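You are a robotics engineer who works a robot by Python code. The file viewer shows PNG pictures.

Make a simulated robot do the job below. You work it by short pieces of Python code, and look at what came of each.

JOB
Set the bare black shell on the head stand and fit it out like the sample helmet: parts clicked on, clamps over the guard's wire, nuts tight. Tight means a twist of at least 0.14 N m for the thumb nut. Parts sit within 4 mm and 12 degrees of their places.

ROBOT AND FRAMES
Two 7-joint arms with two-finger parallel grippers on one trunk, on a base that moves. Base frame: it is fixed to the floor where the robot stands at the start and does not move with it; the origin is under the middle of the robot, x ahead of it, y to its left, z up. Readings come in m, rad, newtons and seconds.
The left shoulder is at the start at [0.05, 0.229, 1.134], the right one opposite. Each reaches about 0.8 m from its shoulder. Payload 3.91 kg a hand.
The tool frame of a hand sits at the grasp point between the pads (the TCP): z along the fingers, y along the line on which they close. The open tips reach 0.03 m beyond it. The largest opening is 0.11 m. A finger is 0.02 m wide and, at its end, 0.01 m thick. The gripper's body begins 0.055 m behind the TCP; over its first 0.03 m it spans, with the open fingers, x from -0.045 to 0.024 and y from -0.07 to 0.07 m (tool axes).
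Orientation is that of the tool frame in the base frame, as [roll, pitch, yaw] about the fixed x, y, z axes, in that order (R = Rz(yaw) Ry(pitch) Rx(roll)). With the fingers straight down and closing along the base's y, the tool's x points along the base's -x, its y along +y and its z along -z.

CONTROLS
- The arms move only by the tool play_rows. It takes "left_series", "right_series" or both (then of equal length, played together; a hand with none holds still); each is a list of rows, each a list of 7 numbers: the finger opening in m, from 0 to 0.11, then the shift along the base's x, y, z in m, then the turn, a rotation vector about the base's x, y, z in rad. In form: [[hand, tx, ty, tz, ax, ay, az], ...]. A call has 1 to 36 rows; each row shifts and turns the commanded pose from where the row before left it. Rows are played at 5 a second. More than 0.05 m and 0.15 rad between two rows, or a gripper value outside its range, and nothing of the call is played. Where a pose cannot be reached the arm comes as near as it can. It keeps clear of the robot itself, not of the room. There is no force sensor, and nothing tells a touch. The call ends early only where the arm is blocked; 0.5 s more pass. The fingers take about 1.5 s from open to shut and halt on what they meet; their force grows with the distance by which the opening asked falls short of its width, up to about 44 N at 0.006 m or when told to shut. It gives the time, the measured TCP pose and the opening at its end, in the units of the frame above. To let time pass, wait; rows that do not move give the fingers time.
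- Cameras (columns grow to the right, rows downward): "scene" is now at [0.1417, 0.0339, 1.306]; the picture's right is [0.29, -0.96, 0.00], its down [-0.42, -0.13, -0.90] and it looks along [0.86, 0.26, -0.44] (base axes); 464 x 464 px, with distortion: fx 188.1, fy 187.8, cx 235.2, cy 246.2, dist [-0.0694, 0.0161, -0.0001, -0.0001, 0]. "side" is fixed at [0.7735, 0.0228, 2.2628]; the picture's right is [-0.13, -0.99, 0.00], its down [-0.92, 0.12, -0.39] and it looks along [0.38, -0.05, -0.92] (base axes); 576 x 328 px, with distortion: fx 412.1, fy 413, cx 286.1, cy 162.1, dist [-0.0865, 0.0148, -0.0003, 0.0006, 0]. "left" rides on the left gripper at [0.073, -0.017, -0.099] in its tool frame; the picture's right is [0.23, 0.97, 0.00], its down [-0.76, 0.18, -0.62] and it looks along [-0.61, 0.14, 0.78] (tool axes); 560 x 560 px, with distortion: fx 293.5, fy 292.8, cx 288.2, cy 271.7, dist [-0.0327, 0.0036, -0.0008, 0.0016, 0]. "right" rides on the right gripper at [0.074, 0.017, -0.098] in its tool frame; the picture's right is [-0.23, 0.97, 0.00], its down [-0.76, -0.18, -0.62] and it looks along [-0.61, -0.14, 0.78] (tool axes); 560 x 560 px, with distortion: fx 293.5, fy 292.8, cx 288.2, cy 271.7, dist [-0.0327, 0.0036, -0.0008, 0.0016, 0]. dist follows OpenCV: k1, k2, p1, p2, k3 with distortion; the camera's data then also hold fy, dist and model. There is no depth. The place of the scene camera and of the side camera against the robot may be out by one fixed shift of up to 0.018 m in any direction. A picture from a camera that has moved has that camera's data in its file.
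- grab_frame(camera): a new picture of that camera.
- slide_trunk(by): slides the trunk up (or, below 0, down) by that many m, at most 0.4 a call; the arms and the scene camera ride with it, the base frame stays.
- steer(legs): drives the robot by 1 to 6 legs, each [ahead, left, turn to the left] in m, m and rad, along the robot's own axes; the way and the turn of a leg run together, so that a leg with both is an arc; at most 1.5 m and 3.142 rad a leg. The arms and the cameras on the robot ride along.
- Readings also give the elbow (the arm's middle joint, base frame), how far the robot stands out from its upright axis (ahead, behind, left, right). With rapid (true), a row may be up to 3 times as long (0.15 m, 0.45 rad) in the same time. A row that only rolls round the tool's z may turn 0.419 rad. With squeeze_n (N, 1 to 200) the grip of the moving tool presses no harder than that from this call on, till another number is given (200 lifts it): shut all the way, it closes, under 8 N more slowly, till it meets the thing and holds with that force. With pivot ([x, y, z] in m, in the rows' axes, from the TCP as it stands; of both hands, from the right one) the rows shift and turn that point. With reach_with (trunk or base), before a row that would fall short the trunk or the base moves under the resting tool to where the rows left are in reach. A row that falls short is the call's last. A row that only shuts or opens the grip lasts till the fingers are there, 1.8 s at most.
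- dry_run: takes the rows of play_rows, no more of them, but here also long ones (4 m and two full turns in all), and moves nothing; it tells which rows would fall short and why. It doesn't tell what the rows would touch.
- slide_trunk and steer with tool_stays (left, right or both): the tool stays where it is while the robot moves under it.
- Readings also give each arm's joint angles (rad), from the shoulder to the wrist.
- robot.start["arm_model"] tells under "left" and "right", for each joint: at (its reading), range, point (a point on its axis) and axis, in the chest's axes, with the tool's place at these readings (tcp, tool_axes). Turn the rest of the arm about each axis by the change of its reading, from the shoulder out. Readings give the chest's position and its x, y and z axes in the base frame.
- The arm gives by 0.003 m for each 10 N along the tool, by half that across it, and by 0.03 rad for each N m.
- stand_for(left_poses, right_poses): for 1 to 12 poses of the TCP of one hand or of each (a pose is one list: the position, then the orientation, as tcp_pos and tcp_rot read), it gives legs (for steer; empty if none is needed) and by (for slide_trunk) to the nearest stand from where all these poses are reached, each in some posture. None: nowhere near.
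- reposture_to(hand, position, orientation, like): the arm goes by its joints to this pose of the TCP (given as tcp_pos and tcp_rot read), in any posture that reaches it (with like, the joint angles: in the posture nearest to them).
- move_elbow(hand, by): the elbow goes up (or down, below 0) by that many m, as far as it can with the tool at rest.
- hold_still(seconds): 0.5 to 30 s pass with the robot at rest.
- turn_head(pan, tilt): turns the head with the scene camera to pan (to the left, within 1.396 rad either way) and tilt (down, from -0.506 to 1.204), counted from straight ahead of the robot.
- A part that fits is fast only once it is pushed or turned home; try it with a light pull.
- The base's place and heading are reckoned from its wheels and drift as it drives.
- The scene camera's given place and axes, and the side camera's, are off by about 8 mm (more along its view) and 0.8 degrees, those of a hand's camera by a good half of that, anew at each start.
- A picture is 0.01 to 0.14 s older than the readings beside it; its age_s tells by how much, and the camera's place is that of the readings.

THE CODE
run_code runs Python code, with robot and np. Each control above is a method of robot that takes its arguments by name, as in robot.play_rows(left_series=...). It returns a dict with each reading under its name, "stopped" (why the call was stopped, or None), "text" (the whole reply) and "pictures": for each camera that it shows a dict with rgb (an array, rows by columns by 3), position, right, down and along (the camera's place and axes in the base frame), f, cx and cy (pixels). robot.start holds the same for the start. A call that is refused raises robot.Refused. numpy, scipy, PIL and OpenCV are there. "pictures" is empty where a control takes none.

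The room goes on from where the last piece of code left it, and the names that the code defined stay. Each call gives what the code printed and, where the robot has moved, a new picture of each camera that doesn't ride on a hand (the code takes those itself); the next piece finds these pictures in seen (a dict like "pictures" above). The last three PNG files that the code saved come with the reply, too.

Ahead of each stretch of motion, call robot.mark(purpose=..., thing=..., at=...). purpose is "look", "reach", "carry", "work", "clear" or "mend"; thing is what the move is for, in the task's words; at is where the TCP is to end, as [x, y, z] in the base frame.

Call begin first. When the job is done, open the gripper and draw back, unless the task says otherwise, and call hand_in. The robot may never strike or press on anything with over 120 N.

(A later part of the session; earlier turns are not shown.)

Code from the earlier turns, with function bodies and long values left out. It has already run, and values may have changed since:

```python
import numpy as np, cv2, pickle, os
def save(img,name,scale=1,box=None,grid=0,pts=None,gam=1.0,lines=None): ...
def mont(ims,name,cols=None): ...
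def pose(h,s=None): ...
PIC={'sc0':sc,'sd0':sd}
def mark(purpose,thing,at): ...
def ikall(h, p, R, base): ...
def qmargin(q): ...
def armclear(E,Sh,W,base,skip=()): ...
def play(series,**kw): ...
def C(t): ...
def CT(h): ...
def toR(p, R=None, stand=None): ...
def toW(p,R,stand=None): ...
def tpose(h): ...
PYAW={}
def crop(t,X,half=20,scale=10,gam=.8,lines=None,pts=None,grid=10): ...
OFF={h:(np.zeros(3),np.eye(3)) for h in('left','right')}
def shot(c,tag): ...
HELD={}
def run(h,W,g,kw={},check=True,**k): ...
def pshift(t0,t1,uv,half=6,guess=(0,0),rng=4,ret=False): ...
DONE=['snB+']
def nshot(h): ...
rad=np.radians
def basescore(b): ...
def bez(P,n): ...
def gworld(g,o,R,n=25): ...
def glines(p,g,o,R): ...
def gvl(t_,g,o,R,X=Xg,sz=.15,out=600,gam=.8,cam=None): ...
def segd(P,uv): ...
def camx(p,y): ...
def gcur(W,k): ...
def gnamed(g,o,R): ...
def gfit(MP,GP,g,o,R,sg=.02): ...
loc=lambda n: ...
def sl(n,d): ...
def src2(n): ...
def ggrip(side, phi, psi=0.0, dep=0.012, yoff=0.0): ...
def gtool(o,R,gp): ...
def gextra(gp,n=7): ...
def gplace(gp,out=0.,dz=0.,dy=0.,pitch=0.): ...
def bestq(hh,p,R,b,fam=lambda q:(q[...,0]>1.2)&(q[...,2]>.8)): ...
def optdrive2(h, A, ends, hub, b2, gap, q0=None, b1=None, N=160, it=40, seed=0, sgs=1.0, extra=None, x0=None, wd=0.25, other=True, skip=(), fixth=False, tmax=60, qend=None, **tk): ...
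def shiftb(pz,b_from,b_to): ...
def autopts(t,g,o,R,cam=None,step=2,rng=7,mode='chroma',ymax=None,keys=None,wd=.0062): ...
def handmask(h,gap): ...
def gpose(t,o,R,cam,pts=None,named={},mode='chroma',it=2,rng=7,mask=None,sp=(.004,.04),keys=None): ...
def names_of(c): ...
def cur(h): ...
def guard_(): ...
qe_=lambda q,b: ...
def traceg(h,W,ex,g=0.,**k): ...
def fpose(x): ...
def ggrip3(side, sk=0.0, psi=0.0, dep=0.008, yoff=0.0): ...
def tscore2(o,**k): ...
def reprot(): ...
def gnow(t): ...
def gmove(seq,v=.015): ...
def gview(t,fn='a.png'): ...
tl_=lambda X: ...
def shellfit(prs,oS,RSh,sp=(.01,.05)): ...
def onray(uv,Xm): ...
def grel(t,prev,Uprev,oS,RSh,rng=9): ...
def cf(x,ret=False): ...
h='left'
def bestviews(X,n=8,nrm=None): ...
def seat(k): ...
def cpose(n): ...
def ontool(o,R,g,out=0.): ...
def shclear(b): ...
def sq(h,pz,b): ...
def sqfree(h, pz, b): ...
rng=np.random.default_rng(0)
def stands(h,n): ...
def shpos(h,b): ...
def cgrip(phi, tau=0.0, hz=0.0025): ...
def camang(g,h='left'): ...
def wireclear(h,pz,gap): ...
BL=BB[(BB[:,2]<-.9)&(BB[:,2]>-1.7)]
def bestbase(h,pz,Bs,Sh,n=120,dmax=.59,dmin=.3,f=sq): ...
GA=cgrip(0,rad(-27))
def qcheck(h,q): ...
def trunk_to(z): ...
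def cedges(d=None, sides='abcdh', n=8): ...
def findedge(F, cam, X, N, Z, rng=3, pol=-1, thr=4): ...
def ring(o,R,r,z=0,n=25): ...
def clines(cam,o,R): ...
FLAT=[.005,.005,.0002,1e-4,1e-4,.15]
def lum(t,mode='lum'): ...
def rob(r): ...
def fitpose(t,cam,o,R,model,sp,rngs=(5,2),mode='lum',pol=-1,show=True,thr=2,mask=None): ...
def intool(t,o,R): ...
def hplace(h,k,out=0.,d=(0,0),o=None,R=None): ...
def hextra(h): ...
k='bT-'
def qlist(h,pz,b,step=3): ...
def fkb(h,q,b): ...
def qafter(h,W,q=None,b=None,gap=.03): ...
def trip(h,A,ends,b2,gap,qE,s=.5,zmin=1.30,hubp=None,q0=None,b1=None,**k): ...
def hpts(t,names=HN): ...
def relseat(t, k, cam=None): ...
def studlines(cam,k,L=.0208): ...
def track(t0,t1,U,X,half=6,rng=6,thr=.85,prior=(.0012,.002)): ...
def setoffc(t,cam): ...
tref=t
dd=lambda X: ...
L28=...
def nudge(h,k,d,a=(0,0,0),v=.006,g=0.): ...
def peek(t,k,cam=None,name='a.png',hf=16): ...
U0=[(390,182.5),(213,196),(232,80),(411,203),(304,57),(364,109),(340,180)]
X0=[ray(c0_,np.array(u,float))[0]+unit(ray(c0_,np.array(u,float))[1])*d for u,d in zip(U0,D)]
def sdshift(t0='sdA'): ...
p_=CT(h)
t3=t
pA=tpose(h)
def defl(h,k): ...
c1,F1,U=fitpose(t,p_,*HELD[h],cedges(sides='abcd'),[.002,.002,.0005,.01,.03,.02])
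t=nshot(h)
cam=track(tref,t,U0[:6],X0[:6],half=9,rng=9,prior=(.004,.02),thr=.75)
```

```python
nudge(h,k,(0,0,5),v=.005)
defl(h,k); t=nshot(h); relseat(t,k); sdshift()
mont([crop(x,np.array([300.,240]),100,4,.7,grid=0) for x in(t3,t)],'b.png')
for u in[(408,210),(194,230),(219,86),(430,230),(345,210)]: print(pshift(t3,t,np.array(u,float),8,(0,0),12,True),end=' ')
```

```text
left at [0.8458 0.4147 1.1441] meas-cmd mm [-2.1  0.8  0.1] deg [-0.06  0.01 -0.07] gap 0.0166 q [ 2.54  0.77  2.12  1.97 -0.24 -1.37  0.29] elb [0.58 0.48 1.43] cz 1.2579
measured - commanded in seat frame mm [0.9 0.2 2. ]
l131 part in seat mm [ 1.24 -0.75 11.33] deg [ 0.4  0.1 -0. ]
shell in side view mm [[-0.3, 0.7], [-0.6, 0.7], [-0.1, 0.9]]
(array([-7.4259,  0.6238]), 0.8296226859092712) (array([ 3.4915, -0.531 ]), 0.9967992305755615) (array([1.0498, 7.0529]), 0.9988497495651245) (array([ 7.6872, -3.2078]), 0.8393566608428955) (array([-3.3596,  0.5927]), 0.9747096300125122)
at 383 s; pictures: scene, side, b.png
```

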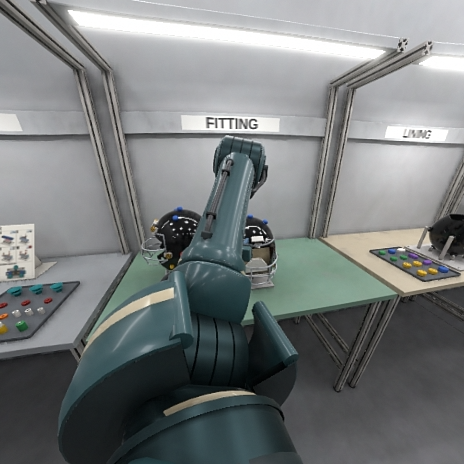

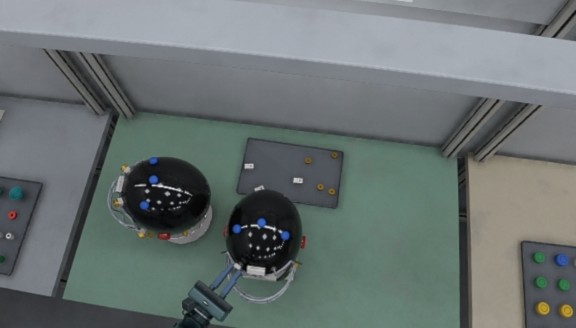

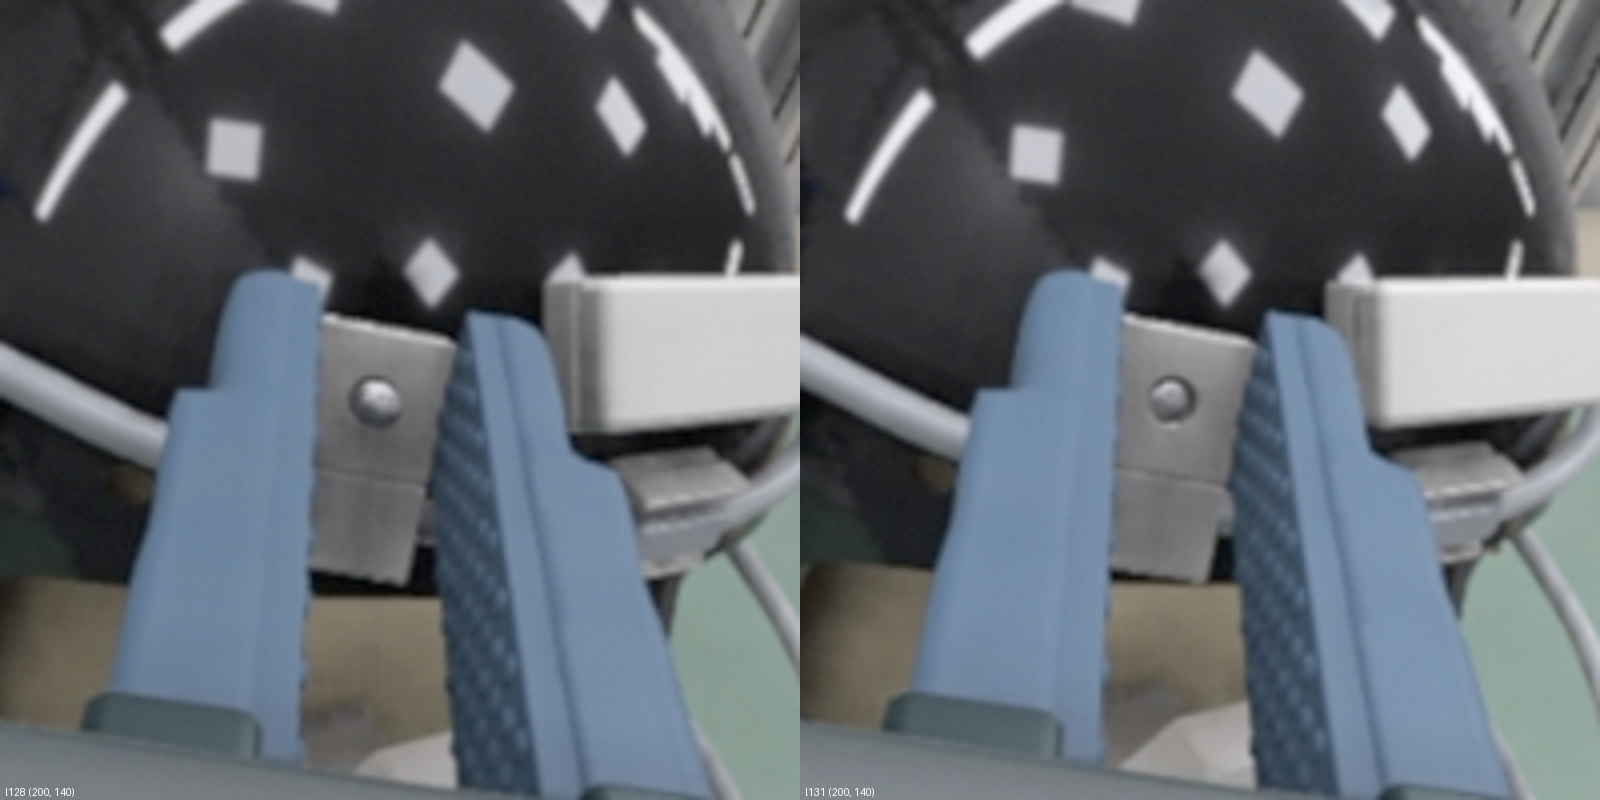

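```python
c1,F1,U=fitpose(t,p_,*HELD[h],cedges(sides='abcd'),[.002,.002,.0005,.01,.03,.02])
nudge(h,k,(-.3,0,-16),v=.006)
defl(h,k); t=nshot(h); relseat(t,k); sdshift()
c1,F1,U=fitpose(t,p_,*HELD[h],cedges(sides='abcd'),[.002,.002,.0005,.01,.03,.02])
for u in[(408,210),(194,230),(219,86),(430,230),(345,210)]: print(pshift(t3,t,np.array(u,float),8,(0,0),12,True),end=' ')
mont([crop(x,np.array([300.,240]),100,4,.7,grid=0) for x in(t3,t)],'b.png')
```

```text
l131 n 28/48 res 0.15 d mm [-0.04 -0.34  0.35] deg [-0.  -1.5  0. ] sd [0.21 0.13 0.4  0.57 1.07 0.28]
left at [0.8542 0.409  1.1398] meas-cmd mm [-6.2  2.2  2.9] deg [-0.08 -0.23  0.05] gap 0.0166 q [ 2.52  0.79  2.15  1.92 -0.23 -1.34  0.28] elb [0.58 0.48 1.42] cz 1.2596
measured - commanded in seat frame mm [0.5 1.1 7.1]
l132 part in seat mm [-0.56 -0.4  -0.1 ] deg [ 0.3  0.3 -0. ]
shell in side view mm [[2.4, -1.8], [2.6, -1.6], [3.1, -1.5]]
l132 n 30/48 res 0.15 d mm [ 0.09 -0.29  0.46] deg [ 0.  -2.2 -0.1] sd [0.21 0.13 0.39 0.57 1.1  0.28]
(array([0.3278, 0.2024]), 0.9983851313591003) (array([0.1009, 0.1007]), 0.9984698295593262) (array([-0.4636,  0.1338]), 0.9992454051971436) (array([ 0.4644, -0.0347]), 0.9914961457252502) (array([0.2295, 0.0961]), 0.9962514638900757)
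at 385 s; pictures: scene, side, b.png
```

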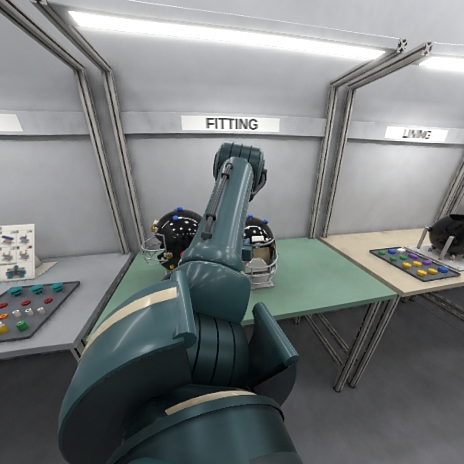

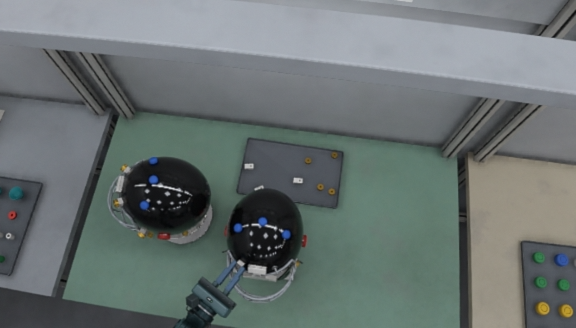

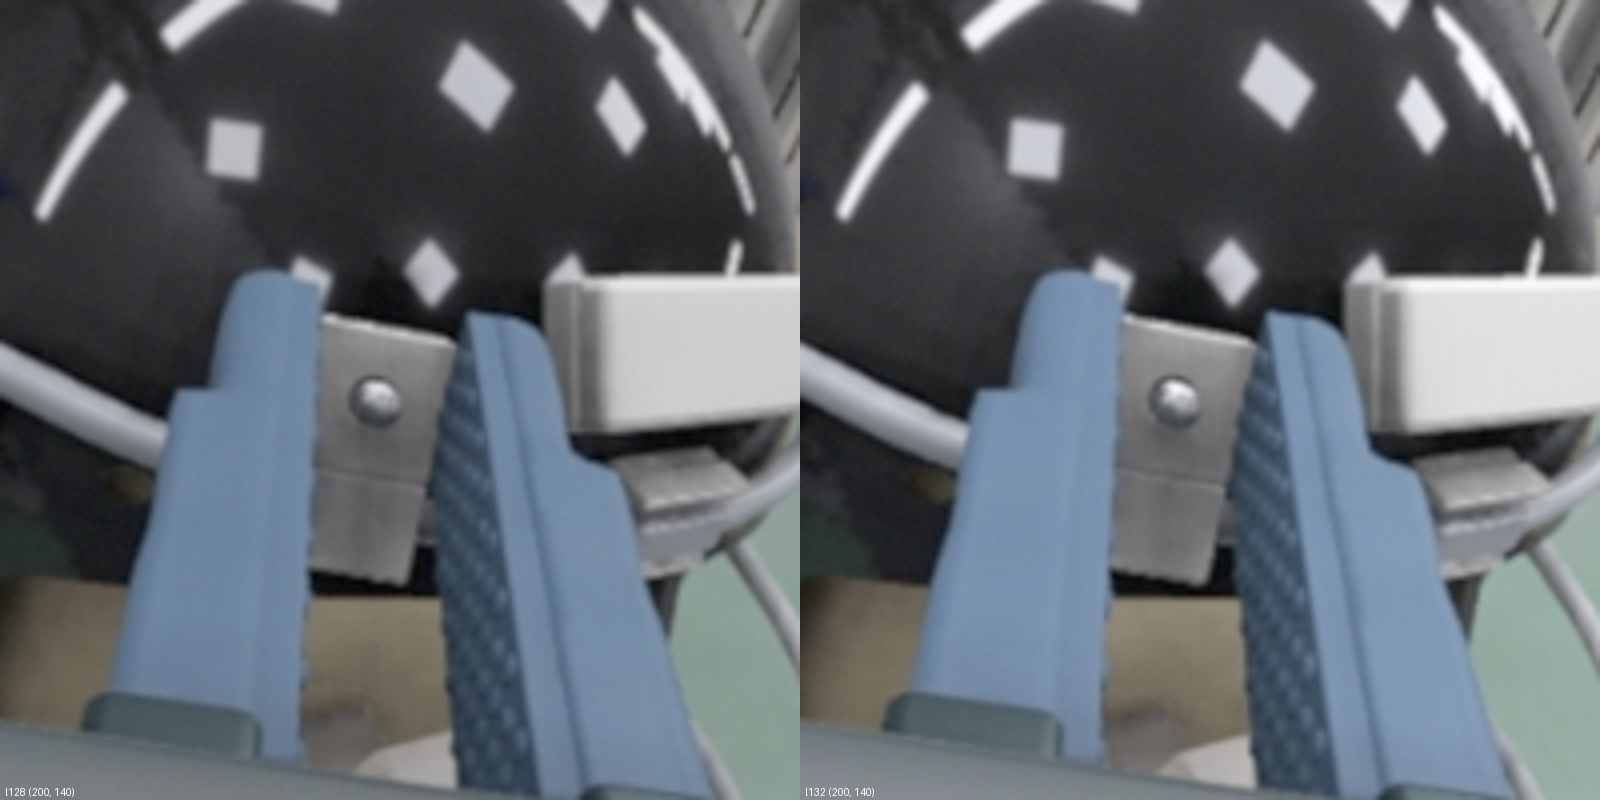

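```python
nudge(h,k,(0,0,10.8),v=.006)
defl(h,k); t=nshot(h); relseat(t,k); sdshift()
for u in[(408,210),(194,230),(219,86),(430,230),(345,210)]: print(pshift(t3,t,np.array(u,float),8,(0,0),12,True),end=' ')
print()
for u in[(408,210),(194,230),(219,86),(430,230),(345,210)]: print(pshift(t3,'l130',np.array(u,float),8,(0,0),12,True),end=' ')
```

```text
left at [0.8497 0.4136 1.1428] meas-cmd mm [-2.3  2.   0.9] deg [ 0.05 -0.13 -0.13] gap 0.0166 q [ 2.53  0.77  2.13  1.95 -0.24 -1.36  0.29] elb [0.58 0.48 1.42] cz 1.2582
measured - commanded in seat frame mm [ 0.5 -0.7  3.1]
l133 part in seat mm [ 0.19 -1.48  7.15] deg [ 0.3  0.1 -0.1]
shell in side view mm [[1.2, -0.8], [1.2, -0.9], [1.8, -0.6]]
(array([-1.985 , -0.4626]), 0.9840187430381775) (array([ 3.486 , -0.9809]), 0.9969391822814941) (array([2.9875, 2.8092]), 0.998507022857666) (array([-1.3832, -1.2793]), 0.9432945847511292) (array([-0.6119, -0.5757]), 0.9900675415992737) 
(array([0.2082, 0.1604]), 0.997206449508667) (array([ 0.0236, -0.1166]), 0.99873948097229) (array([-1.1086, -0.4816]), 0.9981052875518799) (array([ 1.1445, -0.1399]), 0.9617717266082764) (array([ 0.2181, -0.046 ]), 0.9846355319023132)
at 386 s; pictures: scene, side
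```

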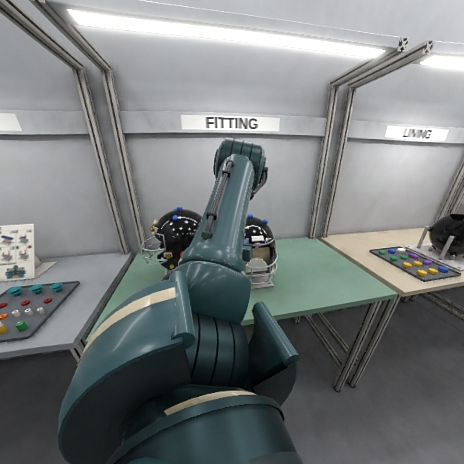

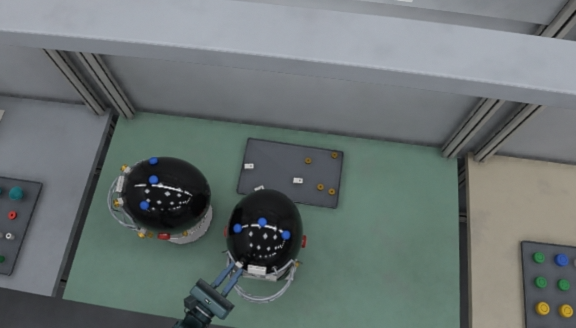

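```python
def still(t0,t1,U=[(408,210),(194,230),(219,86),(430,230),(345,210)]): print('features vs seated px',[pshift(t0,t1,np.array(u,float),8,(0,0),12).round(1).tolist() for u in U])
p0=tpose(h); ax=seat(k)[1][:,2]
run(h,[p0,(p0[0]-ax*.0205,p0[1])],0.,v=.007); defl(h,k)
run(h,[tpose(h),(p0[0]-ax*.001,p0[1])],0.,v=.008)
defl(h,k); t=nshot(h); relseat(t,k); sdshift(); still(t3,t)
```

```text
left at [0.8563 0.4079 1.138 ] meas-cmd mm [-11.5   5.3   5.6] deg [-0.09 -1.33 -0.33] gap 0.0166 q [ 2.5   0.81  2.17  1.89 -0.23 -1.35  0.27] elb [0.59 0.48 1.41] cz 1.2577
measured - commanded in seat frame mm [ 0.9  1.  13.8]
left at [0.8503 0.4111 1.1413] meas-cmd mm [-2.5  0.  -0.1] deg [-0.03 -0.04 -0.19] gap 0.0166 q [ 2.54  0.78  2.14  1.94 -0.24 -1.35  0.28] elb [0.58 0.48 1.42] cz 1.2576
measured - commanded in seat frame mm [1.2 1.1 1.9]
l134 part in seat mm [ 1.01 -0.31  4.28] deg [ 0.4  0.1 -0.1]
shell in side view mm [[0.2, 0.8], [-0.1, 0.7], [0.1, 0.9]]
features vs seated px [[-1.0, -0.1], [0.3, -0.1], [-0.6, 0.3], [0.0, -0.7], [-0.7, -0.1]]
at 388 s; pictures: scene, side
```

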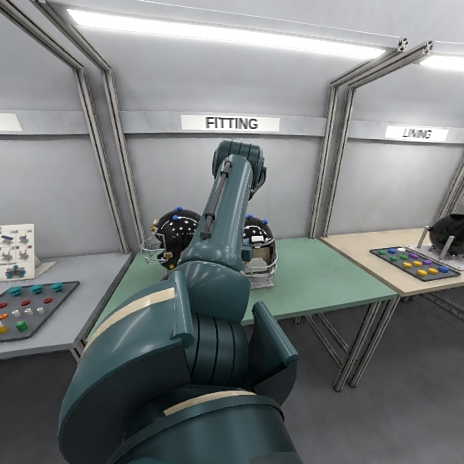

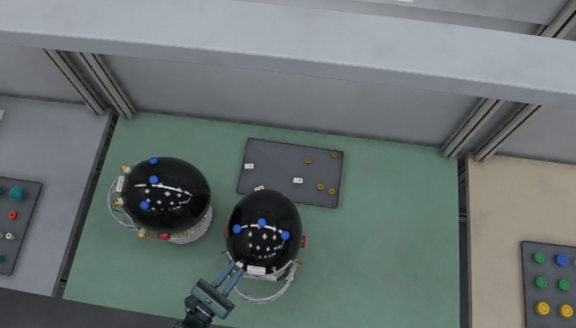

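```python
mark('mend','clamp',toR(hplace(h,k,0)[0]))
nudge(h,k,(0,0,21.5),v=.01)
defl(h,k); t=nshot(h); relseat(t,k); sdshift()
cam=track(tref,t,U0[:6],X0[:6],half=9,rng=6,prior=(.002,.01),thr=.75); relseat(t,k,cam); peek(t,k,cam)
still('l126',t,[(392,210),(201,228),(222,98),(412,227),(340,210)])
```

```text
left at [0.8347 0.4196 1.1533] meas-cmd mm [-1.5 -0.9  1.9] deg [-0.   -0.11 -0.07] gap 0.0166 q [ 2.57  0.74  2.09  2.03 -0.25 -1.38  0.29] elb [0.56 0.48 1.44] cz 1.2576
measured - commanded in seat frame mm [-1.2  1.6  1.7]
l135 part in seat mm [-2.03  0.52 26.88] deg [ 0.4  0.1 -0.1]
shell in side view mm [[-0.2, 0.5], [-0.5, 0.5], [-0.1, 0.6]]
[1.1 1.1] 0.85 [-1.1  0.1] 0.99 [0.8 0.1] 1.00 [ 4.7 -6. ] 0.50 [1.2 0.5] 1.00 [ 0.5 -0.2] 0.98 
cam corr [ 0.5 -0.9 -0.7] [-0.21 -0.04  0.29] res 0.35
l135 part in seat mm [-2.24  0.58 25.69] deg [0.2 0.3 0.2]
features vs seated px [[-2.6, 2.3], [-2.1, 3.5], [0.1, 4.0], [3.2, 2.5], [-2.4, 3.5]]
at 389 s; pictures: scene, side, a.png
```

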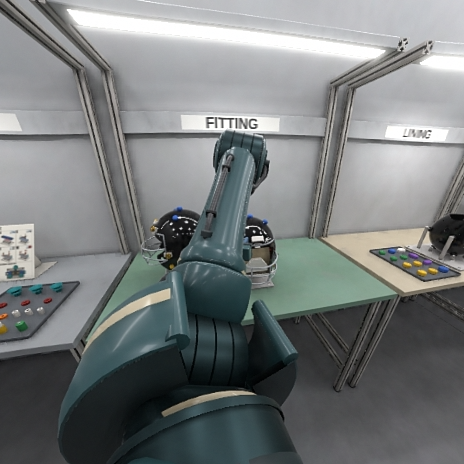

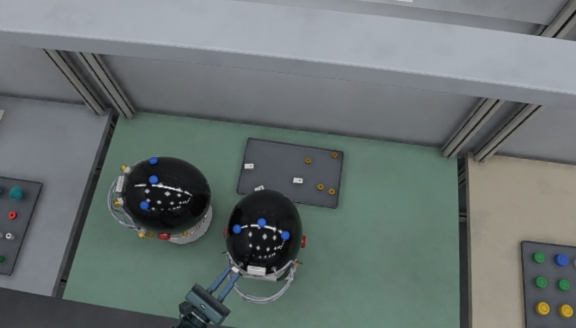

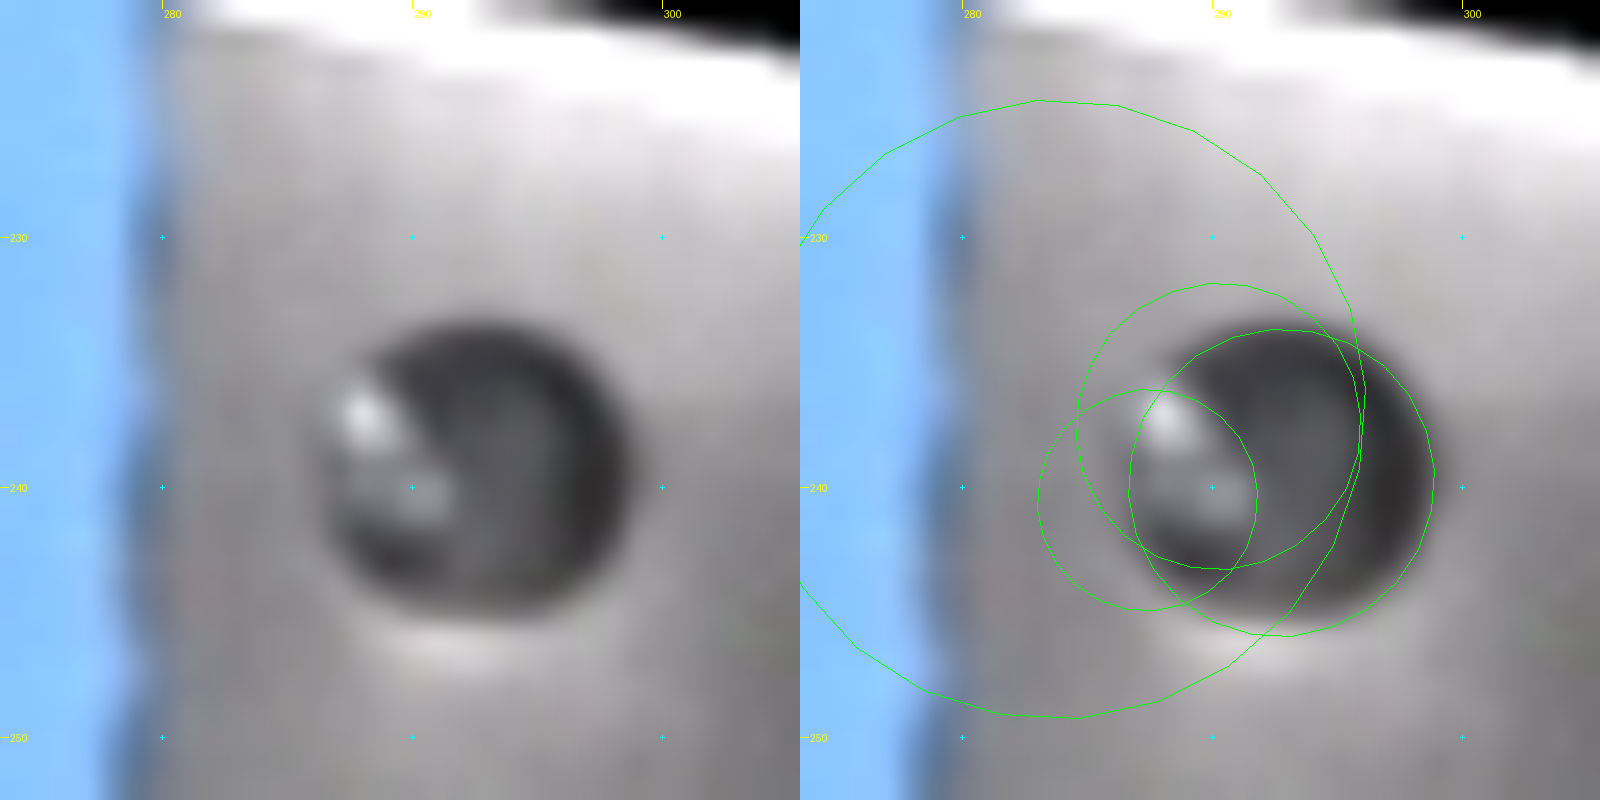

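```python
nudge(h,k,(1.2,-.4,-2),v=.006)
defl(h,k); t=nshot(h); relseat(t,k)
cam=track(tref,t,U0[:6],X0[:6],half=9,rng=6,prior=(.002,.01),thr=.75); relseat(t,k,cam); peek(t,k,cam)
```

```text
left at [0.8364 0.4181 1.1503] meas-cmd mm [-1.  -2.1  1. ] deg [-0.16 -0.03 -0.07] gap 0.0166 q [ 2.56  0.74  2.1   2.02 -0.25 -1.39  0.29] elb [0.57 0.48 1.43] cz 1.2576
measured - commanded in seat frame mm [-0.8  2.4  0.3]
l136 part in seat mm [ 0.68  0.26 22.9 ] deg [0.4 0.1 0. ]
[-0.5  3.4] 0.79 [1.  2.7] 0.99 [0.6 4.5] 1.00 [-1.5 -5.7] 0.61 [0.4 4.2] 0.99 [0.1 2.5] 0.98 
cam corr [-0.6 -0.1  2.2] [ 0.11 -0.12  0.29] res 0.21
l136 part in seat mm [-1.24 -0.13 24.16] deg [0.1 0.2 0. ]
at 390 s; pictures: scene, side, a.png
```

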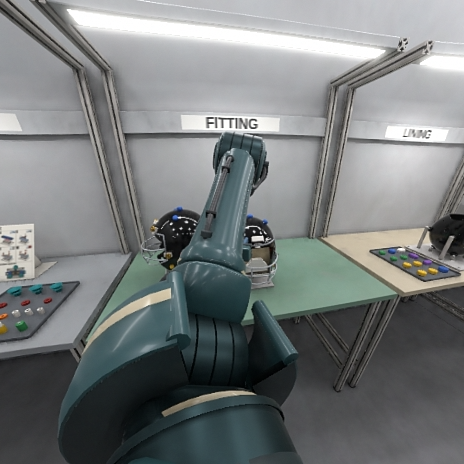

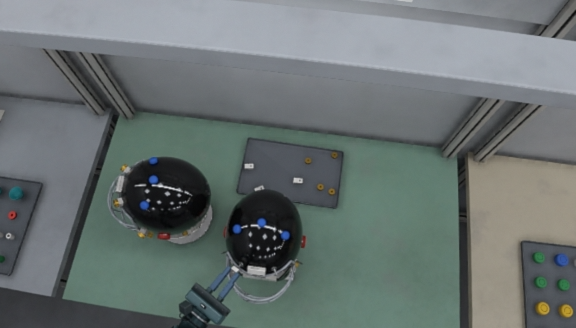

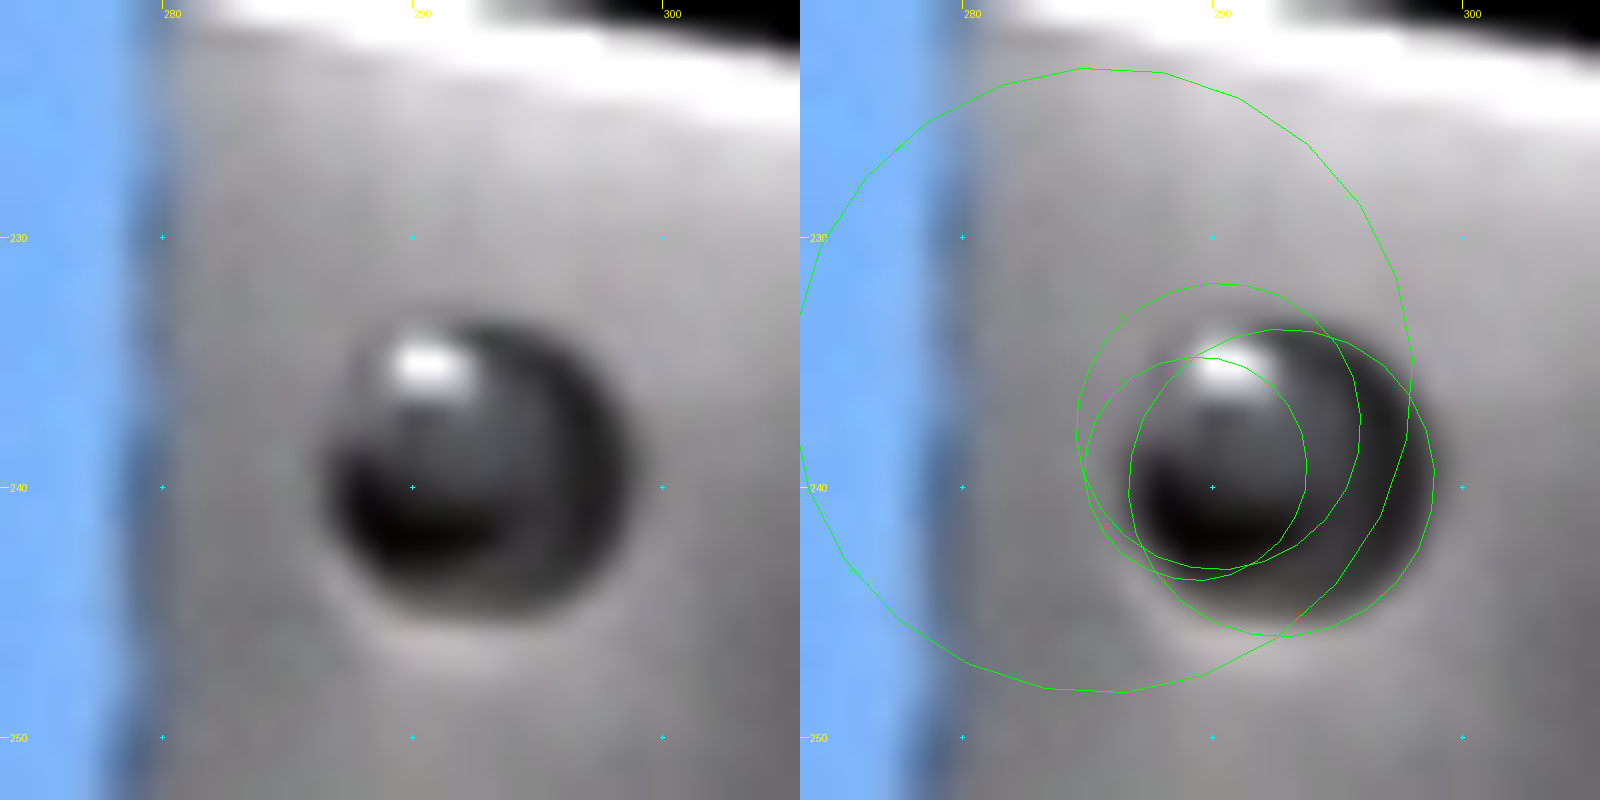

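```python
o,G=seat(k); p0=tpose(h); shot('side','sdA')
P=lambda x,y,z:(p0[0]+G@np.array([x,y,z])*1e-3,p0[1])
run(h,[p0,P(.9,0,-.5),P(.9,0,-10)],0.,v=.003,blend=.0003)
t=nshot(h); relseat(t,k); sdshift(); cam=track(tref,t,U0[:6],X0[:6],half=9,rng=6,prior=(.002,.01),thr=.75); relseat(t,k,cam); peek(t,k,cam)
```

```text
left at [0.8439 0.4158 1.1443] meas-cmd mm [-0.9 -0.2  0.4] deg [-0.07 -0.33  0.05] gap 0.0166 q [ 2.54  0.77  2.12  1.98 -0.24 -1.38  0.28] elb [0.58 0.48 1.43] cz 1.2576
l137 part in seat mm [ 1.52 -0.32 13.99] deg [ 0.2  0.4 -0.1]
shell in side view mm [[0.1, -0.1], [-0.1, 0.0], [0.0, -0.1]]
[1.  1.1] 0.80 [0.1 0.8] 0.99 [-1.1  1.2] 1.00 [0.8 1.3] 0.54 [-0.6  0.8] 1.00 [ 0.3 -0.3] 0.98 
cam corr [ 0.6 -0.9 -0. ] [ 0.31 -0.28  0.04] res 0.35
l137 part in seat mm [ 0.97 -0.45 13.03] deg [ 0.   0.5 -0.4]
at 391 s; pictures: scene, side, a.png
```

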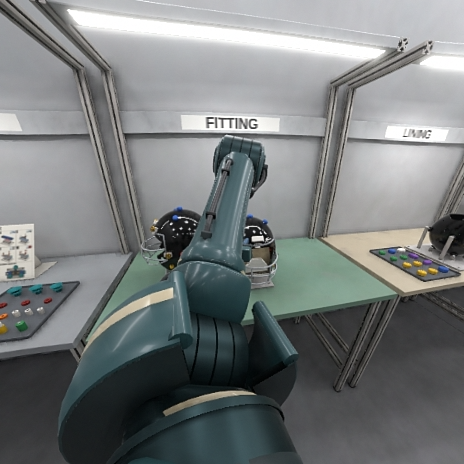

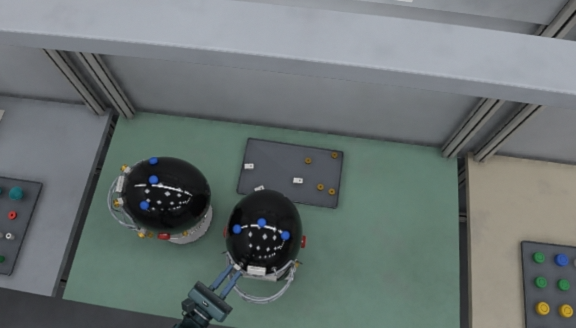

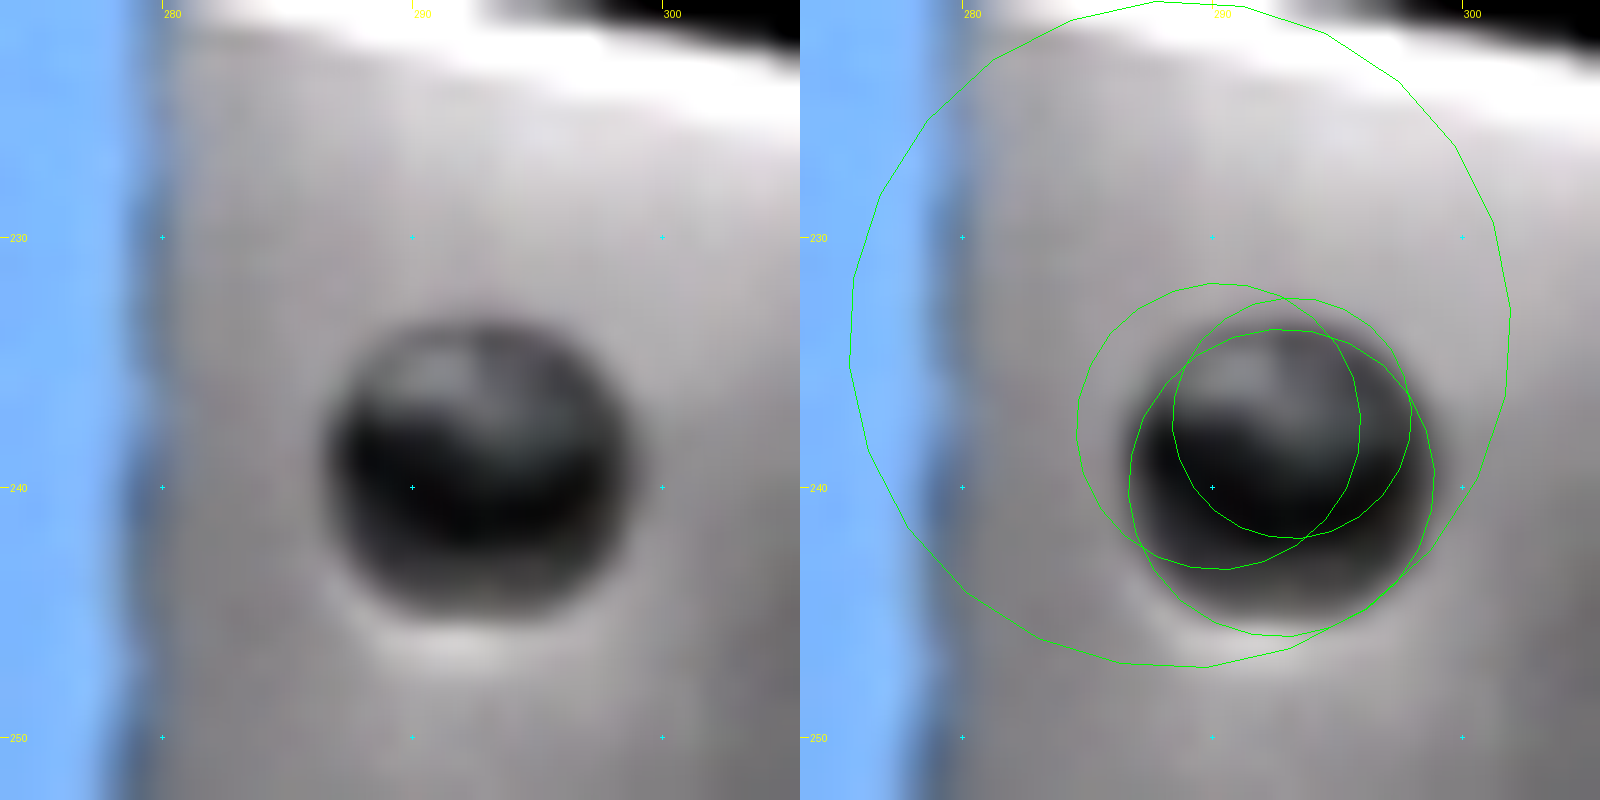

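```python
mark('work','clamp',toR(hplace(h,k,0)[0]))
run(h,[tpose(h),P(.3,0,-18),P(.3,0,-38.4)],0.,v=.006); defl(h,k); tp=nshot(h); still(t3,tp)
run(h,[tpose(h),P(.3,0,-17.7)],0.,v=.008)
defl(h,k); t=nshot(h); relseat(t,k); sdshift(); still(t3,t); still('l130',t)
```

```text
left at [0.8544 0.4077 1.1398] meas-cmd mm [-12.5   4.2   8.5] deg [-0.05 -1.42 -0.16] gap 0.0166 q [ 2.5   0.81  2.17  1.89 -0.23 -1.35  0.26] elb [0.58 0.48 1.41] cz 1.2578
measured - commanded in seat frame mm [-1.4  2.6 15.4]
features vs seated px [[-0.0, -0.2], [-0.1, 0.5], [-1.1, 0.0], [-1.2, -0.3], [-0.4, -0.4]]
left at [0.8484 0.412  1.1403] meas-cmd mm [-2.5 -0.5 -0.6] deg [-0.01 -0.02 -0.13] gap 0.0166 q [ 2.53  0.78  2.14  1.95 -0.23 -1.36  0.29] elb [0.58 0.48 1.42] cz 1.258
measured - commanded in seat frame mm [1.5 1.6 1.4]
l139 part in seat mm [ 1.96 -0.43  5.97] deg [ 0.4  0.1 -0. ]
shell in side view mm [[-0.3, 0.2], [-0.5, 0.2], [-0.5, 0.3]]
features vs seated px [[-1.5, -1.0], [1.7, -1.3], [0.7, 0.5], [-0.8, -1.6], [-0.7, -1.0]]
features vs seated px [[-1.6, -1.2], [1.6, -1.2], [2.0, 0.9], [-1.9, -1.3], [-0.9, -0.9]]
at 394 s; pictures: scene, side
```

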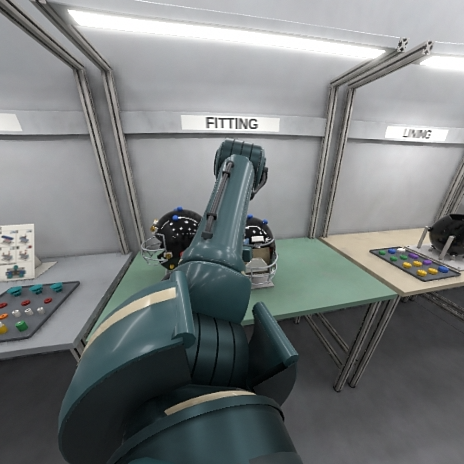

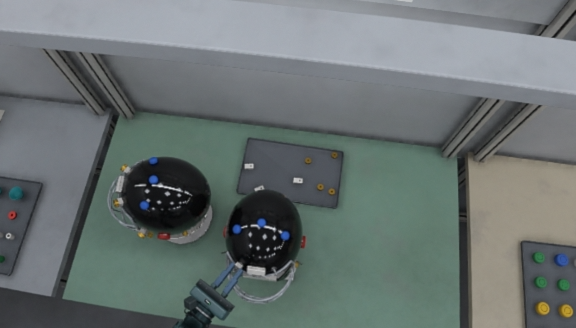

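```python
run(h,[tpose(h),P(-.2,0,-23.2)],0.,v=.005); tp=nshot(h); still(t3,tp)
mark('clear','clamp',toR(P(0,0,15)[0]))
play({h:[[.0225,0,0,0,0,0,0]]})
run(h,[tpose(h),P(-.2,0,-5),P(6,0,15)],.0225,v=.012)
t=nshot(h); print(t); save(PIC[t],'a.png',4,box=(170,130,450,340)); DONE.append('cT-')
```

```text
left at [0.8531 0.4098 1.1409] meas-cmd mm [-2.3 -0.2  2.1] deg [-0.14 -0.11 -0.3 ] gap 0.0166 q [ 2.52  0.78  2.14  1.93 -0.24 -1.35  0.29] elb [0.58 0.48 1.42] cz 1.2574
features vs seated px [[0.4, -0.2], [0.3, 0.2], [-1.0, 0.0], [0.5, -0.3], [0.3, -0.1]]
left at [0.8214 0.4273 1.1512] meas-cmd mm [-1.9 -0.5  0.2] deg [-0.13 -0.09 -0.01] gap 0.0229 q [ 2.58  0.73  2.08  2.08 -0.24 -1.43  0.29] elb [0.57 0.48 1.44] cz 1.2587
l141
at 397 s; pictures: scene, side, a.png
```

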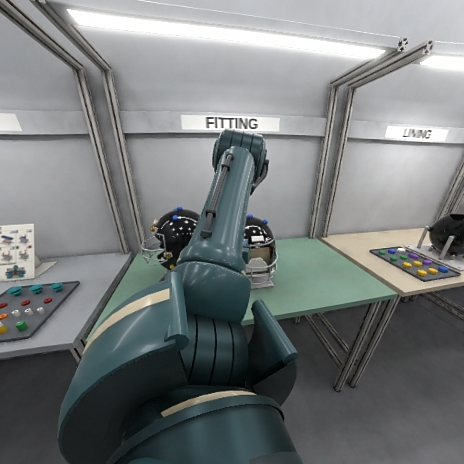

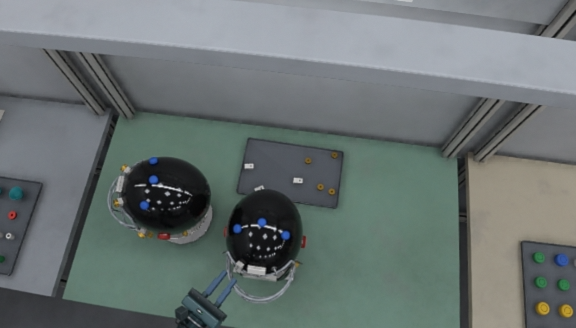

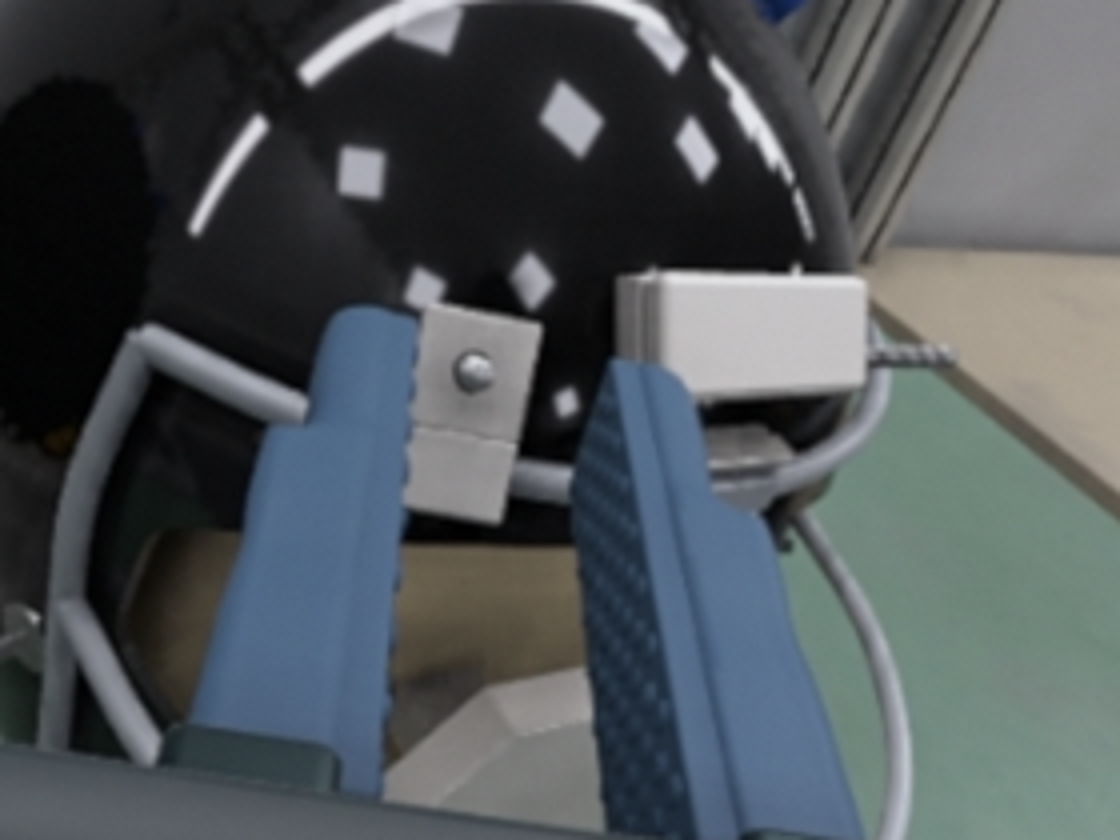

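```python
for n,tt in(('C4','l120'),('C1','l119'),('C3','l119')):
    o,R,U=fitpose(tt,C(tt),*cpose(n),cedges(sides='abcd'),FLAT)
    if n=='C4': PYAW[n]=np.arctan2(-R[1,0],-R[0,0])
OFF[h]=(np.zeros(3),np.eye(3))
pk=ontool(*cpose('C4'),GA)
for b in[(.52,.46,-1.5,1.27),(.51,.35,-1.4,1.27),(.51,.25,-1.4,1.27),(.5,.15,-1.3,1.27)]: qlist(h,pk,b,2)
for kk,b in[('bT+',(.1,.3,-1.45,1.26)),('bT+',(.1,.1,-1.45,1.26))]: qlist(h,ontool(*seat(kk),GA,.02),b,4)
```

```text
l120 n 48/48 res 0.09 d mm [ 1.05 -0.05 -0.07] deg [-0.   0.  -3.6] sd [0.12 0.09 0.18 0.01 0.01 0.21]
l119 n 48/48 res 0.04 d mm [-0.06  0.58  0.  ] deg [-0.   0.  -0.7] sd [0.12 0.1  0.2  0.01 0.01 0.49]
l119 n 46/48 res 0.11 d mm [ 0.36  0.15 -0.01] deg [ 0.   0.  -1.1] sd [0.13 0.1  0.2  0.01 0.01 0.59]
(0.52, 0.46, -1.5, 1.27) d 0.53
   0 0 0.32 [-0.79  1.91 -0.75  1.21 -2.34 -0.67  1.11] [1.05 0.37 1.32]
   1 0 0.32 [-0.79  1.91 -0.75  1.21  0.8   0.67 -2.03] [1.05 0.37 1.32]
   1 42 0.43 [ 1.09  1.75 -1.94  1.21 -0.47  0.59 -1.28] [1.06 0.48 1.28]
   1 44 0.43 [ 0.24  1.74 -1.32  1.21 -0.03  0.56 -1.55] [1.06 0.45 1.3 ]
   1 46 0.32 [-0.41  1.81 -0.9   1.21  0.41  0.59 -1.82] [1.06 0.41 1.32]
(0.51, 0.35, -1.4, 1.27) d 0.53
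   1 46 0.30 [-0.09  1.79 -1.22  1.2   0.37  0.66 -1.94] [1.05 0.38 1.32]
(0.51, 0.25, -1.4, 1.27) d 0.54
(0.5, 0.15, -1.3, 1.27) d 0.56
(0.1, 0.3, -1.45, 1.26) d 0.38
   0 0 0.33 [ 2.63  0.8   2.24  1.92  0.86 -1.36 -0.28] [0.58 0.2  1.43]
   0 4 0.37 [ 2.2   0.54  2.2   1.92  1.06 -1.   -0.01] [0.53 0.09 1.4 ]
   0 8 0.52 [ 1.8   0.32  2.05  1.92  1.16 -0.61  0.25] [0.48 0.01 1.32]
   0 12 0.56 [ 1.4   0.16  1.83  1.92  0.97 -0.22  0.78] [ 0.44 -0.01  1.2 ]
   0 24 0.53 [ 0.15  0.31  1.1   1.92 -1.04 -1.04 -2.47] [0.45 0.24 0.97]
   0 28 0.59 [-0.24  0.53  0.95  1.92 -0.84 -1.39 -2.2 ] [0.5  0.35 1.01]
   0 32 0.33 [-0.67  0.79  0.9   1.92 -0.56 -1.68 -1.87] [0.55 0.42 1.09]
   0 44 0.36 [ 0.07  2.1  -1.06  1.92  0.59 -1.65 -0.6 ] [0.61 0.31 1.4 ]
   1 12 0.56 [ 1.4   0.16  1.83  1.92 -2.17  0.22 -2.36] [ 0.44 -0.01  1.2 ]
   1 16 0.51 [ 0.98  0.11  1.58  1.92  2.1   0.26 -0.04] [0.42 0.03 1.09]
   1 20 0.56 [0.56 0.16 1.32 1.92 1.98 0.65 0.41] [0.42 0.12 1.01]
   1 24 0.59 [0.15 0.31 1.1  1.92 2.1  1.04 0.67] [0.45 0.24 0.97]
   1 28 0.56 [-0.24  0.53  0.95  1.92  2.3   1.39  0.94] [0.5  0.35 1.01]
   1 44 0.31 [ 0.07  2.1  -1.06  1.92 -2.55  1.65  2.54] [0.61 0.31 1.4 ]
(0.1, 0.1, -1.45, 1.26) d 0.37
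   0 0 0.32 [ 0.14  2.24 -1.75  1.96  0.29 -1.3  -0.13] [0.58 0.14 1.44]
   0 4 0.39 [ 2.58  0.92  1.65  1.96  0.42 -1.14  0.31] [0.6  0.02 1.4 ]
   0 8 0.55 [ 1.91  0.84  1.86  1.96  0.47 -0.95  0.77] [ 0.6  -0.07  1.32]
   0 12 0.55 [ 1.35  0.69  1.95  1.96  0.4  -0.75  1.3 ] [ 0.57 -0.11  1.2 ]
   0 16 0.55 [ 0.87  0.53  1.93  1.96  0.16 -0.62  1.97] [ 0.53 -0.09  1.09]
   0 28 0.55 [-0.49  0.3   1.52  1.96 -0.47 -0.96 -2.36] [0.43 0.22 1.  ]
at 397 s; pictures: none, as the robot has not moved
```

```python
L28+='''
def famsc(h,pz,b,free=False):
    r=ikall(h,pz[0],pz[1],np.array(b))
    if r is None: return -1,None
    q,E,Sh,W,d=r; m=qmargin(q); c,s=armclear(E,Sh,W,np.array(b),()); sc=np.minimum(m[...,:6 if free else 7].min(-1),np.minimum(c*10,s*10+.15)[None]); sc=np.where((q[...,0]>.9)&(q[...,2]>.8)&(q[...,1]<1.35),sc,-1); j=np.unravel_index(sc.argmax(),sc.shape); return sc[j],q[j]
def fambest(h,pz,Bs,n=150,free=False,top=1,dmin=.3):
    Sh=shpos(h,Bs); d=np.linalg.norm(Sh-(pz[0]-.19*pz[1][:,2]),axis=1); i=np.flatnonzero((d<.585)&(d>dmin)); i=i[rng.permutation(len(i))[:n]]
    r=sorted([(*famsc(h,pz,Bs[j],free),Bs[j]) for j in i],key=lambda x:-x[0])[:top]; return ' ; '.join('%.2f %s b %s'%(s,None if q is None else q.round(2),b.round(2)) for s,q,b in r)
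'''
exec(L28); open('lib28.py','w').write(L28)
BH=BL[(BL[:,2]<-1.25)&(BL[:,2]>-1.6)&(BL[:,3]>1.2)&(basescore(BL)>1)]; print(len(BH))
for n,opts in[('C4',[(0,-15),(0,-5),(180,-27),(180,-15),(270,-15),(90,-15)]),('C3',[(180,-27),(180,-15),(270,-27),(270,-15)]),('C1',[(0,-27),(0,-20)])]:
    for phi,tau in opts: print(n,phi,tau,fambest(h,ontool(*cpose(n),cgrip(rad(phi),rad(tau))),BH))
for kk,opts in[('bT+',[(0,-15),(0,-5),(180,-27),(270,-15),(90,-15)]),('bS+',[(0,-15),(180,-27),(180,-15),(270,-15),(90,-15)]),('bS-',[(0,-27),(0,-20)])]:
    for phi,tau in opts: print(kk,phi,tau,fambest(h,ontool(*seat(kk),cgrip(rad(phi),rad(tau)),.02),BH))
```

```text
2986
C4 0 -15 0.48 [ 2.01  1.3   1.7   1.26 -1.71 -1.31  0.61] b [ 0.53  0.2  -1.55  1.21]
C4 0 -5 0.68 [ 1.95  1.2   1.76  1.32 -1.8  -1.16  0.68] b [ 0.53  0.2  -1.55  1.21]
C4 180 -27 0.81 [2.08 1.21 1.76 1.31 0.66 0.72 1.14] b [ 0.52  0.12 -1.59  1.2 ]
C4 180 -15 0.88 [2.02 1.27 1.69 1.28 1.05 0.91 0.83] b [ 0.52  0.12 -1.59  1.2 ]
C4 270 -15 0.63 [ 1.8   1.33  1.9   0.97 -2.11 -1.37 -0.59] b [ 0.53  0.2  -1.55  1.21]
C4 90 -15 0.32 [ 2.4   1.32  1.83  1.23 -2.02 -0.54  2.19] b [ 0.47  0.15 -1.44  1.28]
C3 180 -27 0.48 [1.9  1.32 1.82 1.21 0.73 0.99 1.52] b [ 0.53  0.2  -1.55  1.21]
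C3 180 -15 0.29 [ 2.47  1.33  1.35  1.29 -2.29 -0.93 -1.81] b [ 0.53  0.2  -1.55  1.21]
C3 270 -27 0.28 [ 2.36  1.22  2.13  1.11 -2.53 -1.18  0.37] b [ 0.53  0.57 -1.6   1.24]
C3 270 -15 0.30 [ 2.41  1.08  2.09  1.32 -2.57 -0.9   0.39] b [ 0.53  0.57 -1.6   1.24]
C1 0 -27 0.23 [ 2.36  1.23  1.87  1.23 -1.84 -0.99  0.92] b [ 0.53  0.57 -1.6   1.24]
C1 0 -20 0.32 [ 2.05  1.14  2.19  1.14 -1.97 -0.91  1.12] b [ 0.52  0.57 -1.53  1.25]
bT+ 0 -15 0.99 [ 1.85  1.25  1.57  1.5  -0.13 -0.64  1.37] b [ 0.03  0.02 -1.56  1.25]
bT+ 0 -5 1.03 [ 1.87  1.18  1.54  1.44 -0.48 -0.78  1.59] b [ 0.07 -0.13 -1.27  1.26]
bT+ 180 -27 1.06 [ 1.86  1.02  1.38  1.32 -1.61 -0.95 -0.29] b [ 0.03  0.21 -1.6   1.28]
bT+ 270 -15 1.04 [ 1.91  0.88  1.47  1.48 -0.75 -0.87  0.32] b [ 0.    0.03 -1.26  1.21]
bT+ 90 -15 1.06 [ 1.4   0.72  1.45  1.45 -1.77 -0.71 -1.37] b [ 0.03  0.25 -1.57  1.21]
bS+ 0 -15 0.83 [0.96 0.46 1.74 1.04 0.38 0.84 0.22] b [ 0.1   0.23 -1.47  1.25]
bS+ 180 -27 0.68 [ 2.29  1.26  1.84  1.55  1.67 -0.99  1.29] b [ 0.34 -0.22 -1.3   1.23]
bS+ 180 -15 0.72 [ 2.25  1.31  1.79  1.72  1.5  -0.9   1.57] b [ 0.33 -0.14 -1.51  1.24]
bS+ 270 -15 0.92 [ 0.99  0.52  1.61  1.35  0.98  0.93 -1.95] b [ 0.14  0.15 -1.49  1.21]
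bS+ 90 -15 0.58 [ 1.24  0.38  1.98  0.84 -0.33  1.4   2.06] b [ 0.15  0.26 -1.33  1.2 ]
bS- 0 -27 0.54 [ 1.29  0.14  2.02  0.87  1.14 -0.53  1.91] b [ 0.26  1.09 -1.58  1.27]
bS- 0 -20 0.71 [ 0.91  0.34  1.37  0.85 -2.15  0.43 -0.27] b [ 0.17  1.04 -1.59  1.25]
at 397 s; pictures: none, as the robot has not moved
```

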